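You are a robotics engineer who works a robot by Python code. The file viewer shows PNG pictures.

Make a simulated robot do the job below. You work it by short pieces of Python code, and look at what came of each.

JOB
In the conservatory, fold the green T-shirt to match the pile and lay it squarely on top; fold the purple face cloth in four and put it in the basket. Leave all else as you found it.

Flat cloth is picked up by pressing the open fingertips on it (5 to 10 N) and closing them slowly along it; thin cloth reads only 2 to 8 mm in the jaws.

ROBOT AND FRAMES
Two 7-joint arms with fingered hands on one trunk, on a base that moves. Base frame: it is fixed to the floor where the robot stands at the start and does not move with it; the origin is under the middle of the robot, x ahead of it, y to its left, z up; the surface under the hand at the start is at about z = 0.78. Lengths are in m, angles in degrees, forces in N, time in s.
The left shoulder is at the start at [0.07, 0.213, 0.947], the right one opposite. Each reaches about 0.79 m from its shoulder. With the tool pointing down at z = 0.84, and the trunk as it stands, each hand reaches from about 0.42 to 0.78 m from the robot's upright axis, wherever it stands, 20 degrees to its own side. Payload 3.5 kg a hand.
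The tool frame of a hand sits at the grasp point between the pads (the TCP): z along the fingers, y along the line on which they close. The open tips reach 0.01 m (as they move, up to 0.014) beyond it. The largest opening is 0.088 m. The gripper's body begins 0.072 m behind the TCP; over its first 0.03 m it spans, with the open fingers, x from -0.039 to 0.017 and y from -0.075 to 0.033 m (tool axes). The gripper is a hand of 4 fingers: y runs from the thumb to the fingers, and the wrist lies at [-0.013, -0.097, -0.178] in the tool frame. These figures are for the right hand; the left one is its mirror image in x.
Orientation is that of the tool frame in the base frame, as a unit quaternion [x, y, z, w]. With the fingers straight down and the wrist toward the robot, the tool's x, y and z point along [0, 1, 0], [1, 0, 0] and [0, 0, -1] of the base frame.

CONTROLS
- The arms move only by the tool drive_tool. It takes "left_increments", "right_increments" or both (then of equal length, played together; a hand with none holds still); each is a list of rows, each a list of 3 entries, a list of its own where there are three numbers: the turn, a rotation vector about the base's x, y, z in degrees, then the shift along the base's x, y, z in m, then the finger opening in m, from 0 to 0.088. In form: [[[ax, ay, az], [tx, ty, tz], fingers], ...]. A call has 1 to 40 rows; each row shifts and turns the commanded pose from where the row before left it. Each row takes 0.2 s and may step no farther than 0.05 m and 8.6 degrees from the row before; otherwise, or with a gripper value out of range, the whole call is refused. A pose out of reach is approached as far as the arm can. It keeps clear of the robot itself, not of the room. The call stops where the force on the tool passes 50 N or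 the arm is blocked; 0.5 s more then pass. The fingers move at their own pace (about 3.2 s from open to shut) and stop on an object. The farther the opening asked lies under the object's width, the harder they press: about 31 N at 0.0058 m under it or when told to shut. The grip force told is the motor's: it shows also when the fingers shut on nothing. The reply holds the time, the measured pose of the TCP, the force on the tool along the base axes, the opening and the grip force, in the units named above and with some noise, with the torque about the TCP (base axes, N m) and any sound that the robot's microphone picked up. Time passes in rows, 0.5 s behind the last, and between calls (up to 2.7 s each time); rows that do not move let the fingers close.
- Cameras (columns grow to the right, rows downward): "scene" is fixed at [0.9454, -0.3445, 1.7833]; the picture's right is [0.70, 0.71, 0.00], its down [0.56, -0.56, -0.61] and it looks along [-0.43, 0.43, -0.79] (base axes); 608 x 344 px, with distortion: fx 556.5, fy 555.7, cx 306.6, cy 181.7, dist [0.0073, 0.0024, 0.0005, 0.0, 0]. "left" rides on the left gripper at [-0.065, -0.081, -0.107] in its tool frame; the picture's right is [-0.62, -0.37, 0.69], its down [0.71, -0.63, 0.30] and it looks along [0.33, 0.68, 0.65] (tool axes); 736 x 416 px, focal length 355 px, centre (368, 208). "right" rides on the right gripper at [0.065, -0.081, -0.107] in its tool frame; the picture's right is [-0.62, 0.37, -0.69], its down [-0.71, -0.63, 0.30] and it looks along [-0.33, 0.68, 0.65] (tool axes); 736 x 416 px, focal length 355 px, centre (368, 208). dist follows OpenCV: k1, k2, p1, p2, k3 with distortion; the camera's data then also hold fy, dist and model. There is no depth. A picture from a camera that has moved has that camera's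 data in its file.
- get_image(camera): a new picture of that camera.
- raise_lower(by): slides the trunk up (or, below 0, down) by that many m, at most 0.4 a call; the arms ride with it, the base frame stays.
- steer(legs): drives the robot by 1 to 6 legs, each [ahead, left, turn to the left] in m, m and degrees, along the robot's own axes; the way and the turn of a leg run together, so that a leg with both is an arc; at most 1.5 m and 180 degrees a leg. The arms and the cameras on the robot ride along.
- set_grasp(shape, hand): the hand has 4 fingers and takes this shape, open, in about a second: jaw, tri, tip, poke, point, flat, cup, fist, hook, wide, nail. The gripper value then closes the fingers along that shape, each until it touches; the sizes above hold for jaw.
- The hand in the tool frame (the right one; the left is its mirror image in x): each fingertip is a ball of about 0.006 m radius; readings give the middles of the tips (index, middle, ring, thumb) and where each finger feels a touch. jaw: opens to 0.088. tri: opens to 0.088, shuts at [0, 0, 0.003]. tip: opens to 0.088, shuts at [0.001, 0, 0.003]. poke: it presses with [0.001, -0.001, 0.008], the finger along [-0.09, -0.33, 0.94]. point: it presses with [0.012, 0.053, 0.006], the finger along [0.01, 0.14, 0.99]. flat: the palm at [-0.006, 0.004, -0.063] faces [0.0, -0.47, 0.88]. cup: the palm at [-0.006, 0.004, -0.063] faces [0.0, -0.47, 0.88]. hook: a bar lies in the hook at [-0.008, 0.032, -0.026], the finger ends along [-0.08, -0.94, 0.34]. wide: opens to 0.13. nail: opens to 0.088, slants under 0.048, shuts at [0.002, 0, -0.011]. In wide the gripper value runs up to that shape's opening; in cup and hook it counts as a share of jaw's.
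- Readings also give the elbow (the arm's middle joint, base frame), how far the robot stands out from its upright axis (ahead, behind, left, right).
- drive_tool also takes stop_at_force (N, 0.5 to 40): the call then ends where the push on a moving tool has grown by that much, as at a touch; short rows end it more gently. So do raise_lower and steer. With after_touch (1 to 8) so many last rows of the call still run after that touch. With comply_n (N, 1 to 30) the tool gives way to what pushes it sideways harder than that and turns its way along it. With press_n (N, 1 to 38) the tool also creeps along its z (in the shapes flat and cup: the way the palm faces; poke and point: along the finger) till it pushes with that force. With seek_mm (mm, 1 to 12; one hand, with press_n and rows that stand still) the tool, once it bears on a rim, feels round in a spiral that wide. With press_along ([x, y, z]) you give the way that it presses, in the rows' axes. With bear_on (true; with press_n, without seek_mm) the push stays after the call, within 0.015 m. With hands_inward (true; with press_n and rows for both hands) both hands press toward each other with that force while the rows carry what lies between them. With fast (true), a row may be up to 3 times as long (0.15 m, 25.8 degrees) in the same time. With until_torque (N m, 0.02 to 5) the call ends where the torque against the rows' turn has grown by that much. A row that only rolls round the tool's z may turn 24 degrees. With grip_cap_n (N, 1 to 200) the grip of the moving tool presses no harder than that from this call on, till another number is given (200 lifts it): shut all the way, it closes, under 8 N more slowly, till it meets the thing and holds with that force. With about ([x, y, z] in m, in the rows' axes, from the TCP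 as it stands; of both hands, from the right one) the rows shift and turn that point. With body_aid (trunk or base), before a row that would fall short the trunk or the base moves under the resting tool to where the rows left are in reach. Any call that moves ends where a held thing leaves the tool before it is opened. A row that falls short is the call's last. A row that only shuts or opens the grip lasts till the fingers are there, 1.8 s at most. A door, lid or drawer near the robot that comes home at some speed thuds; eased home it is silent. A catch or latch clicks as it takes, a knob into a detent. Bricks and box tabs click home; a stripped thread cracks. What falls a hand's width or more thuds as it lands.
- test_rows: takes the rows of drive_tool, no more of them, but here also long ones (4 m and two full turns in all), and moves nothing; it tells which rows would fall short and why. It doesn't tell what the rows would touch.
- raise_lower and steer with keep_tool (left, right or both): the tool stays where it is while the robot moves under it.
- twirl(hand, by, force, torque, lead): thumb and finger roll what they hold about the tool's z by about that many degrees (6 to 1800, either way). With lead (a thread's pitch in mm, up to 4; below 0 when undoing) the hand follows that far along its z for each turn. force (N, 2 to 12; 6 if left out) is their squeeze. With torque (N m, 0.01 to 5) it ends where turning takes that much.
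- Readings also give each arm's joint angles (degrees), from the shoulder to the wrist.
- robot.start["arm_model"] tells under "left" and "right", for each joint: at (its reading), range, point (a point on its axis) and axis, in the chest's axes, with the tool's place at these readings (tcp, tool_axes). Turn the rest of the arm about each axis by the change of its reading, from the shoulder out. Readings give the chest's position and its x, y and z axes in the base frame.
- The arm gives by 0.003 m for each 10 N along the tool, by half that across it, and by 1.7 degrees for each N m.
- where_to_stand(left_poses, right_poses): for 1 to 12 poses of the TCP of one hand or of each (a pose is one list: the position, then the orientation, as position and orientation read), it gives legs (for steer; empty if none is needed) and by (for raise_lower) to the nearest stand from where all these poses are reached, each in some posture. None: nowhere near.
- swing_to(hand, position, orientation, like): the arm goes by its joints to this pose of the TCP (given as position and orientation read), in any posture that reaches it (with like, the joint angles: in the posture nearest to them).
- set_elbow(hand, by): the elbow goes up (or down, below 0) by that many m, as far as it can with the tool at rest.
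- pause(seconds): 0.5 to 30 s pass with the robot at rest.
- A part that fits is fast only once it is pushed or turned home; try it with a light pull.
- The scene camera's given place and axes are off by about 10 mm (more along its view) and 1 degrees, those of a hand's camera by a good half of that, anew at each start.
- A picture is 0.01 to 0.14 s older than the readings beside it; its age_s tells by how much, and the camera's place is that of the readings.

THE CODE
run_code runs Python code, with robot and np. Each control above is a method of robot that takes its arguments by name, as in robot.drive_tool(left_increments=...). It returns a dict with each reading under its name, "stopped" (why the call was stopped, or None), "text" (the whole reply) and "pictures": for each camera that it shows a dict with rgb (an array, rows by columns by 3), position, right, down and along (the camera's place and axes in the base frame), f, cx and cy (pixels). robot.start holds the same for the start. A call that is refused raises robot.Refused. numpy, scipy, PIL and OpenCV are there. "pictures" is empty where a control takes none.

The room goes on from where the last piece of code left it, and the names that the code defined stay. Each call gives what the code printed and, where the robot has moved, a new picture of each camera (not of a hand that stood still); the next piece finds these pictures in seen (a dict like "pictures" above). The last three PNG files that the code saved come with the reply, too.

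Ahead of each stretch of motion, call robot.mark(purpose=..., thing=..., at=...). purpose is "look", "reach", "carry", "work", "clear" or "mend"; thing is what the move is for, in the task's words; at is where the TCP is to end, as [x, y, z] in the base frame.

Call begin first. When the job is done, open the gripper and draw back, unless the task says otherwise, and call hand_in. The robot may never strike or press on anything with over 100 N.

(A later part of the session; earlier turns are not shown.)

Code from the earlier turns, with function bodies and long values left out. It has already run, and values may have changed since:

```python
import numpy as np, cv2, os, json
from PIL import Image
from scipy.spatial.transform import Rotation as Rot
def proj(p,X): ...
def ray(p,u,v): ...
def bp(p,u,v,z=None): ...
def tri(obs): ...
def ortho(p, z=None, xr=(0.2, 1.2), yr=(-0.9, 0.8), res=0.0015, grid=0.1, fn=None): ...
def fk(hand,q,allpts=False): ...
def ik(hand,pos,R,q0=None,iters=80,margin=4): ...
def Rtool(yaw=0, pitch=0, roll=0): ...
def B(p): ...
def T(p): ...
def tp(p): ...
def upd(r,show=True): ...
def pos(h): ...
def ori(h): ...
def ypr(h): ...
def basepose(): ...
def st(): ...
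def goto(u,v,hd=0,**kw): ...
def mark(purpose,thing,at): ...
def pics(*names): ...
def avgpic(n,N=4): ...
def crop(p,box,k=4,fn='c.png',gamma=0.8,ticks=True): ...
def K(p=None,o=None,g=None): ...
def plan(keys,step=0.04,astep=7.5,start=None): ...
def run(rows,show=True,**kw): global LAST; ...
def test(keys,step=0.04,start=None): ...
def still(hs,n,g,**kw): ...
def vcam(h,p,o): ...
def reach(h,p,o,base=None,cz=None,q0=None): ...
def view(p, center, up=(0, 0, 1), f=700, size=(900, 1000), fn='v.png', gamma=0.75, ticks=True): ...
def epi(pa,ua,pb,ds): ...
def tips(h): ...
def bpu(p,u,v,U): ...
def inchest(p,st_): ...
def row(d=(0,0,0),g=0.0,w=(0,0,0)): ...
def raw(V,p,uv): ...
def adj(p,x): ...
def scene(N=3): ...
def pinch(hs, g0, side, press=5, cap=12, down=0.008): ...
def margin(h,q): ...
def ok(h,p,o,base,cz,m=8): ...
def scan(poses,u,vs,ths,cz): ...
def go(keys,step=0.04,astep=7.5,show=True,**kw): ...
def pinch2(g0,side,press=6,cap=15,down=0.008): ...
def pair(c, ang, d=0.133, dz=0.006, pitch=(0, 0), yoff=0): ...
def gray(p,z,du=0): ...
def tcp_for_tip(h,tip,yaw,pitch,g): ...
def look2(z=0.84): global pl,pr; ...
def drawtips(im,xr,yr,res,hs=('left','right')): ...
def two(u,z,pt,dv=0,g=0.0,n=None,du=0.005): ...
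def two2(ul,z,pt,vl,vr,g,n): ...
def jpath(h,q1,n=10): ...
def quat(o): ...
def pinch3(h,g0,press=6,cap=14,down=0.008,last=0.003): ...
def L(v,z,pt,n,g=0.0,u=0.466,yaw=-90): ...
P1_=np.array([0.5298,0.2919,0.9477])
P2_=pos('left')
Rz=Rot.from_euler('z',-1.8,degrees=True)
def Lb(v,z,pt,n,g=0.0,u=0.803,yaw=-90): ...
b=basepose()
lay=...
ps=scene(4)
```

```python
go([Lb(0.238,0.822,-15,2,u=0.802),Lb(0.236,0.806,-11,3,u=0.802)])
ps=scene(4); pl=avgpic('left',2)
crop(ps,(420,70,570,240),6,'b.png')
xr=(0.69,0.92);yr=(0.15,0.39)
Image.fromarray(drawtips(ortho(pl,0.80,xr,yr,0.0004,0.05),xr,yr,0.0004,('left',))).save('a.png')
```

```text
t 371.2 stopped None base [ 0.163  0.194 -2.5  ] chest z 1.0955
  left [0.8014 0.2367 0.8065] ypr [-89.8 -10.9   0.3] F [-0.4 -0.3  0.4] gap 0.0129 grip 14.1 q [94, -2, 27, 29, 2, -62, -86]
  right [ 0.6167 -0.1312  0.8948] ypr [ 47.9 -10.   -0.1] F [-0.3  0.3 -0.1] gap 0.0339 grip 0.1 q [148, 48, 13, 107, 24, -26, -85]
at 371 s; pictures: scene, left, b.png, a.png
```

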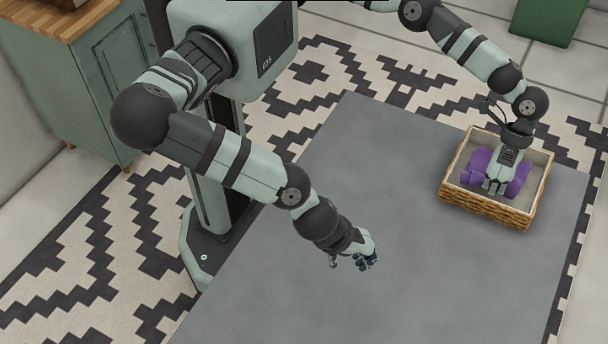

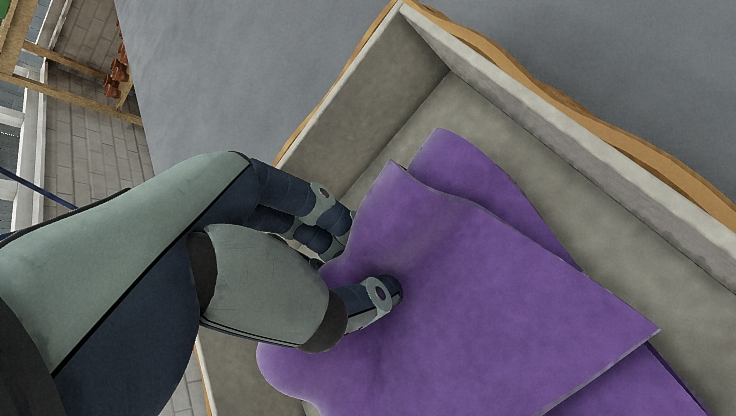

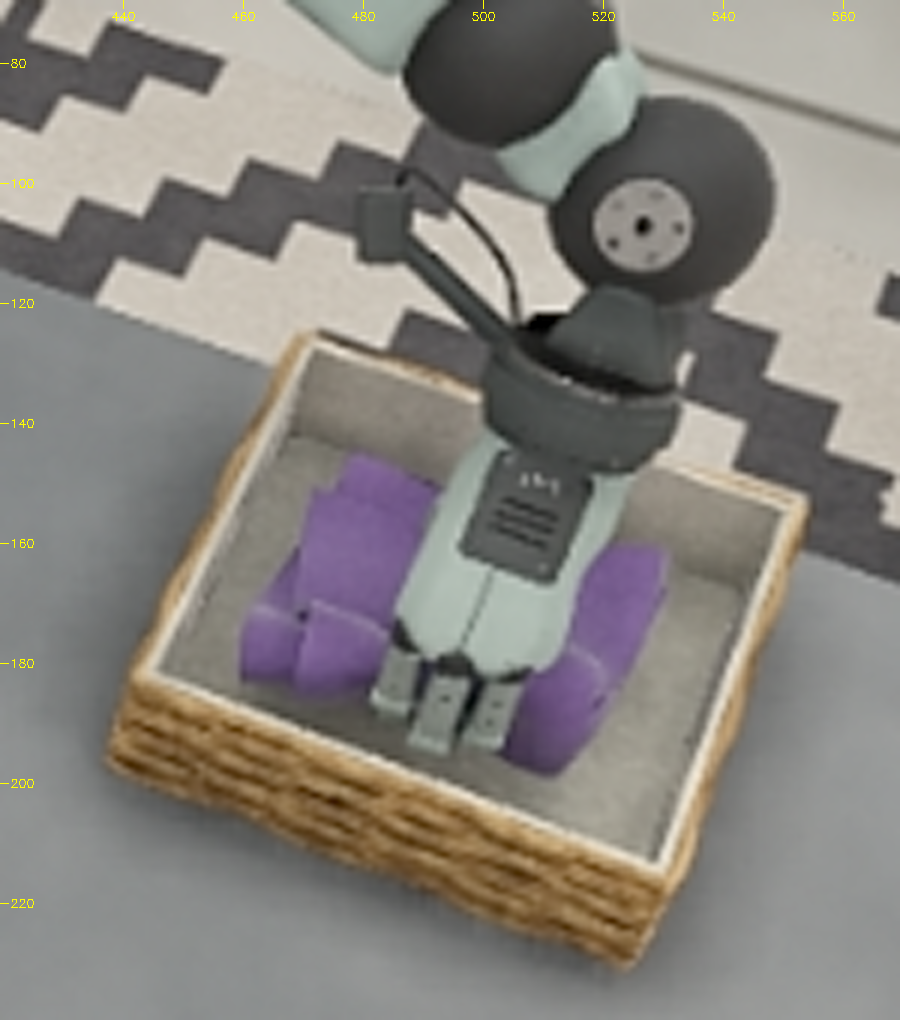

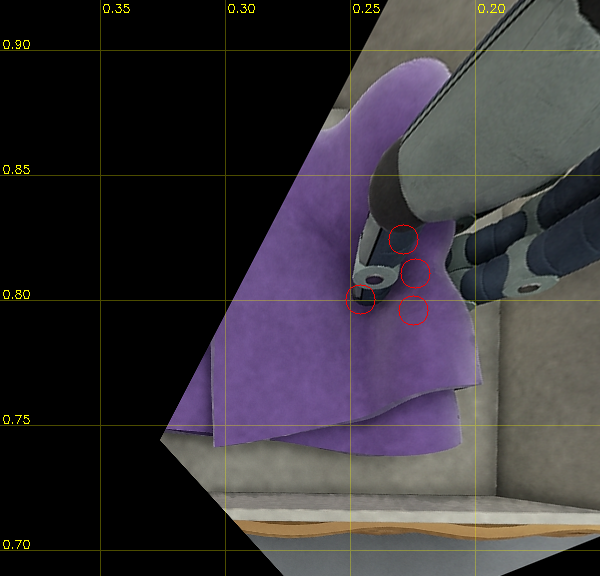

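```python
mark('clear','purple face cloth',(0.795,0.262,0.89))
keys=[Lb(0.239,0.805,-9,2,0.018,u=0.802),Lb(0.243,0.805,-7,2,0.026,u=0.802),Lb(0.247,0.805,-5,2,0.034,u=0.802),Lb(0.252,0.806,-4,2,0.042,u=0.802),Lb(0.257,0.84,-6,3,0.046,u=0.802),Lb(0.262,0.89,-12,3,0.046,u=0.795)]
go(keys)
ps=scene(4); pl=avgpic('left',2)
crop(ps,(420,70,570,240),6,'b.png')
Image.fromarray(ortho(pl,0.80,xr,yr,0.0004,0.05)).save('a.png')
```

```text
t 375.0 stopped None base [ 0.163  0.194 -2.5  ] chest z 1.0954
  left [0.7953 0.2615 0.8899] ypr [-89.8 -12.   -0.1] F [-0.3 -0.  -0.1] gap 0.0455 grip 0.0 q [109, 3, 26, 43, 1, -64, -83]
  right [ 0.6168 -0.1312  0.8947] ypr [ 48.  -10.   -0.1] F [-0.2  0.6  0.1] gap 0.0339 grip 0.1 q [148, 48, 13, 107, 24, -26, -86]
at 375 s; pictures: scene, left, b.png, a.png
```

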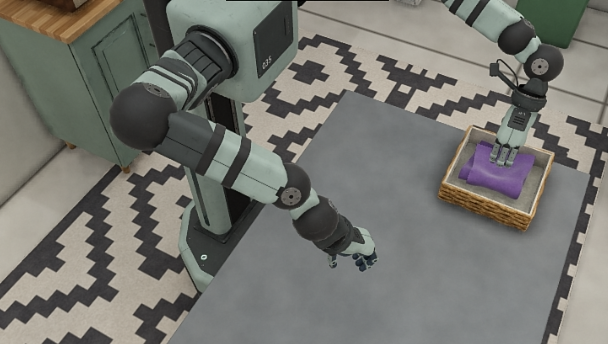

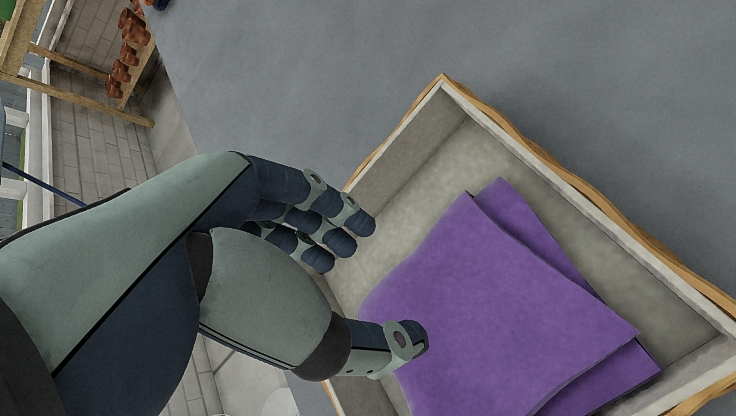

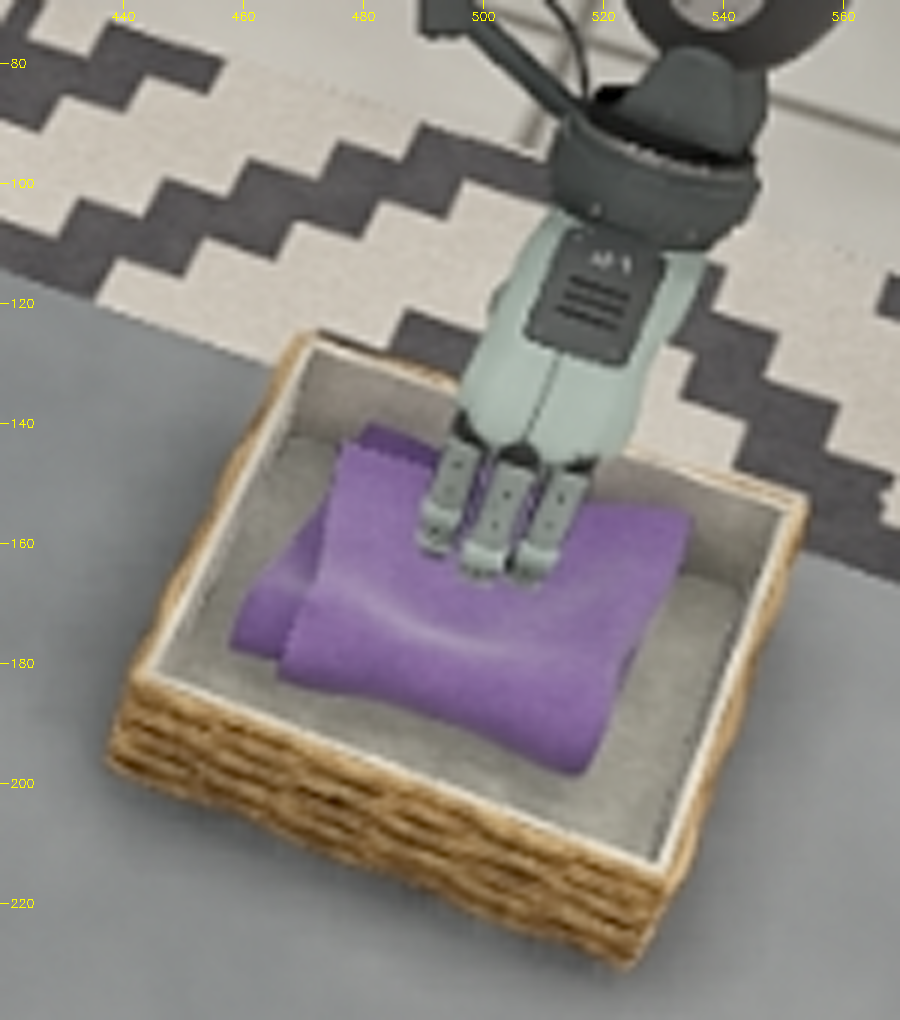

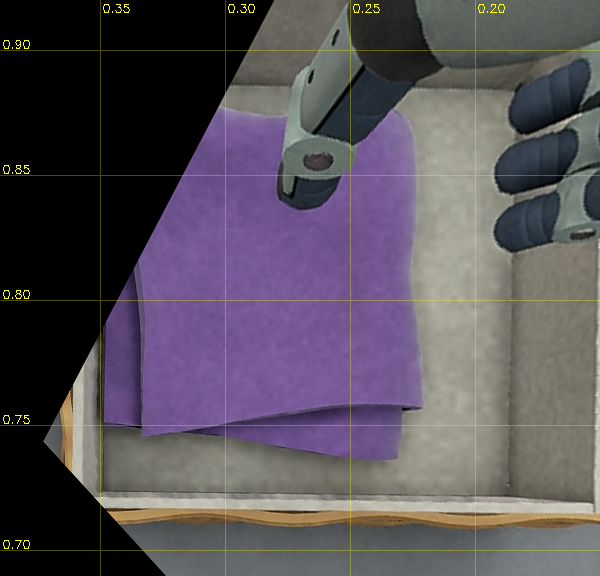

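```python
mark('clear','purple face cloth',(0.60,0.28,0.95))
go([{'left':K((0.76,0.265,0.93),[-88,-8,0],0.07),'n':2},{'left':K((0.60,0.28,0.95),[-80,2,0],0.07)}])
ps=scene(6); pl=avgpic('left',4)
crop(ps,(420,100,570,240),6,'b.png')
uv,_=proj(pl,np.array([[0.81,-0.61,0.82]])); print(uv)
x,y=uv[0].astype(int); crop(pl,(max(0,x-70),max(0,y-80),x+70,y+80),6,'c.png')
Image.fromarray(ortho(ps,0.80,(0.66,0.96),(0.10,0.43),0.0005,0.05)).save('a.png')
```

```text
t 376.9 stopped None base [ 0.163  0.194 -2.5  ] chest z 1.0973
  left [0.598  0.2805 0.951 ] ypr [-80.2   1.9   0.2] F [ 0.1 -0.1  0.1] gap 0.0706 grip 0.0 q [144, 37, 30, 119, 9, -25, -79]
  right [ 0.6162 -0.1305  0.8952] ypr [ 47.9 -10.   -0.1] F [-0.1  0.6  0.2] gap 0.0339 grip 0.1 q [147, 48, 13, 107, 24, -26, -86]
[[267.43666297  27.1546269 ]]
at 377 s; pictures: scene, left, b.png, c.png, a.png
```

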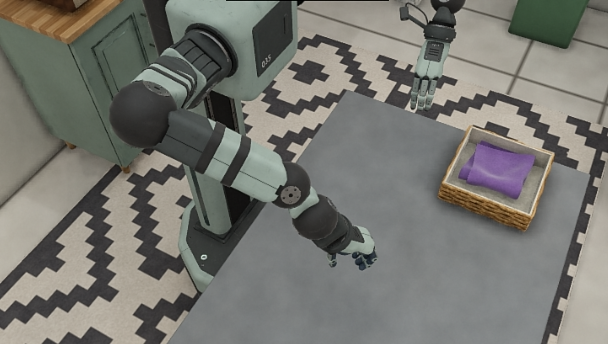

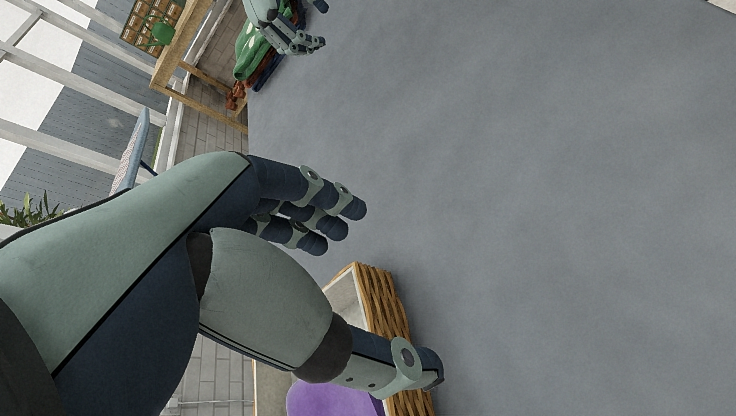

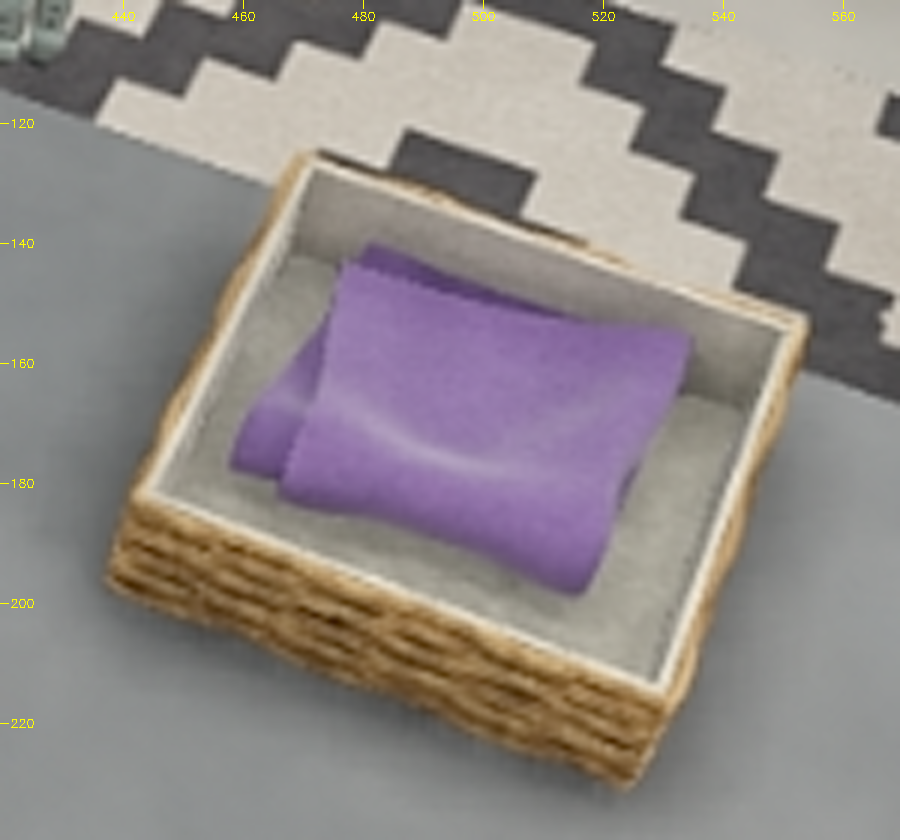

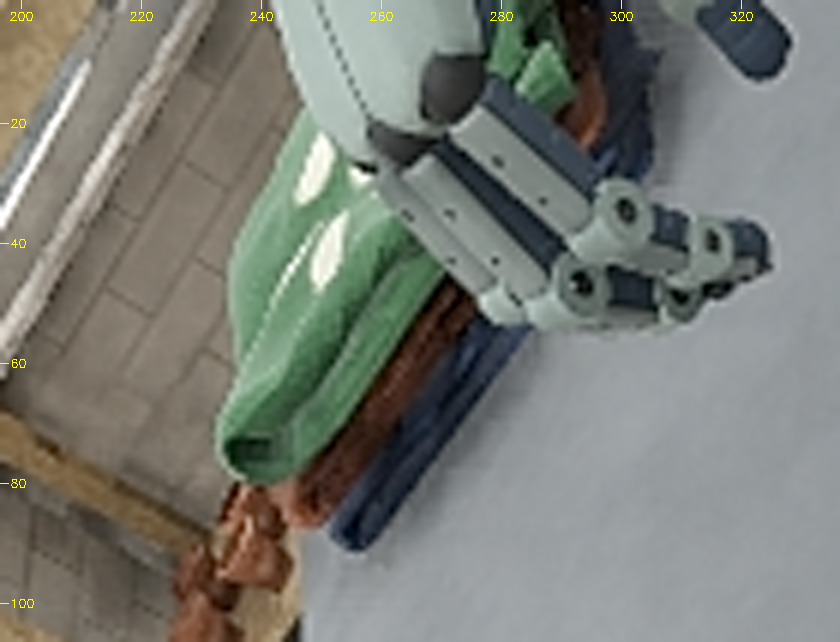

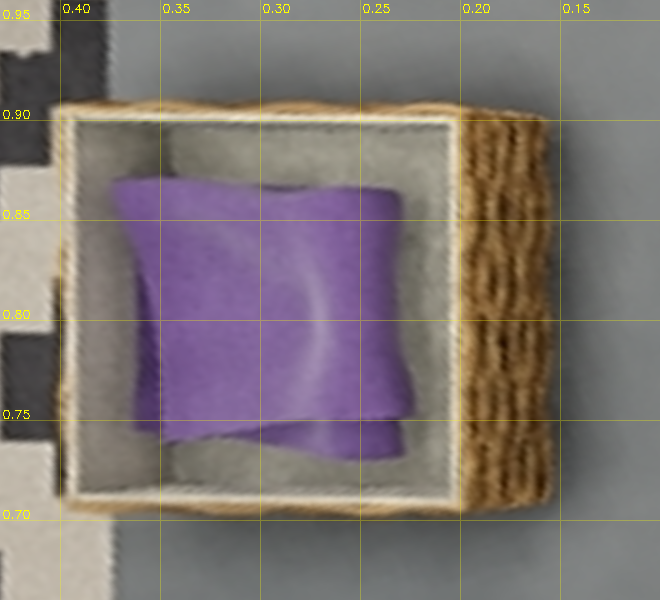

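Request:
hand_in()

```text
Handed in.
```

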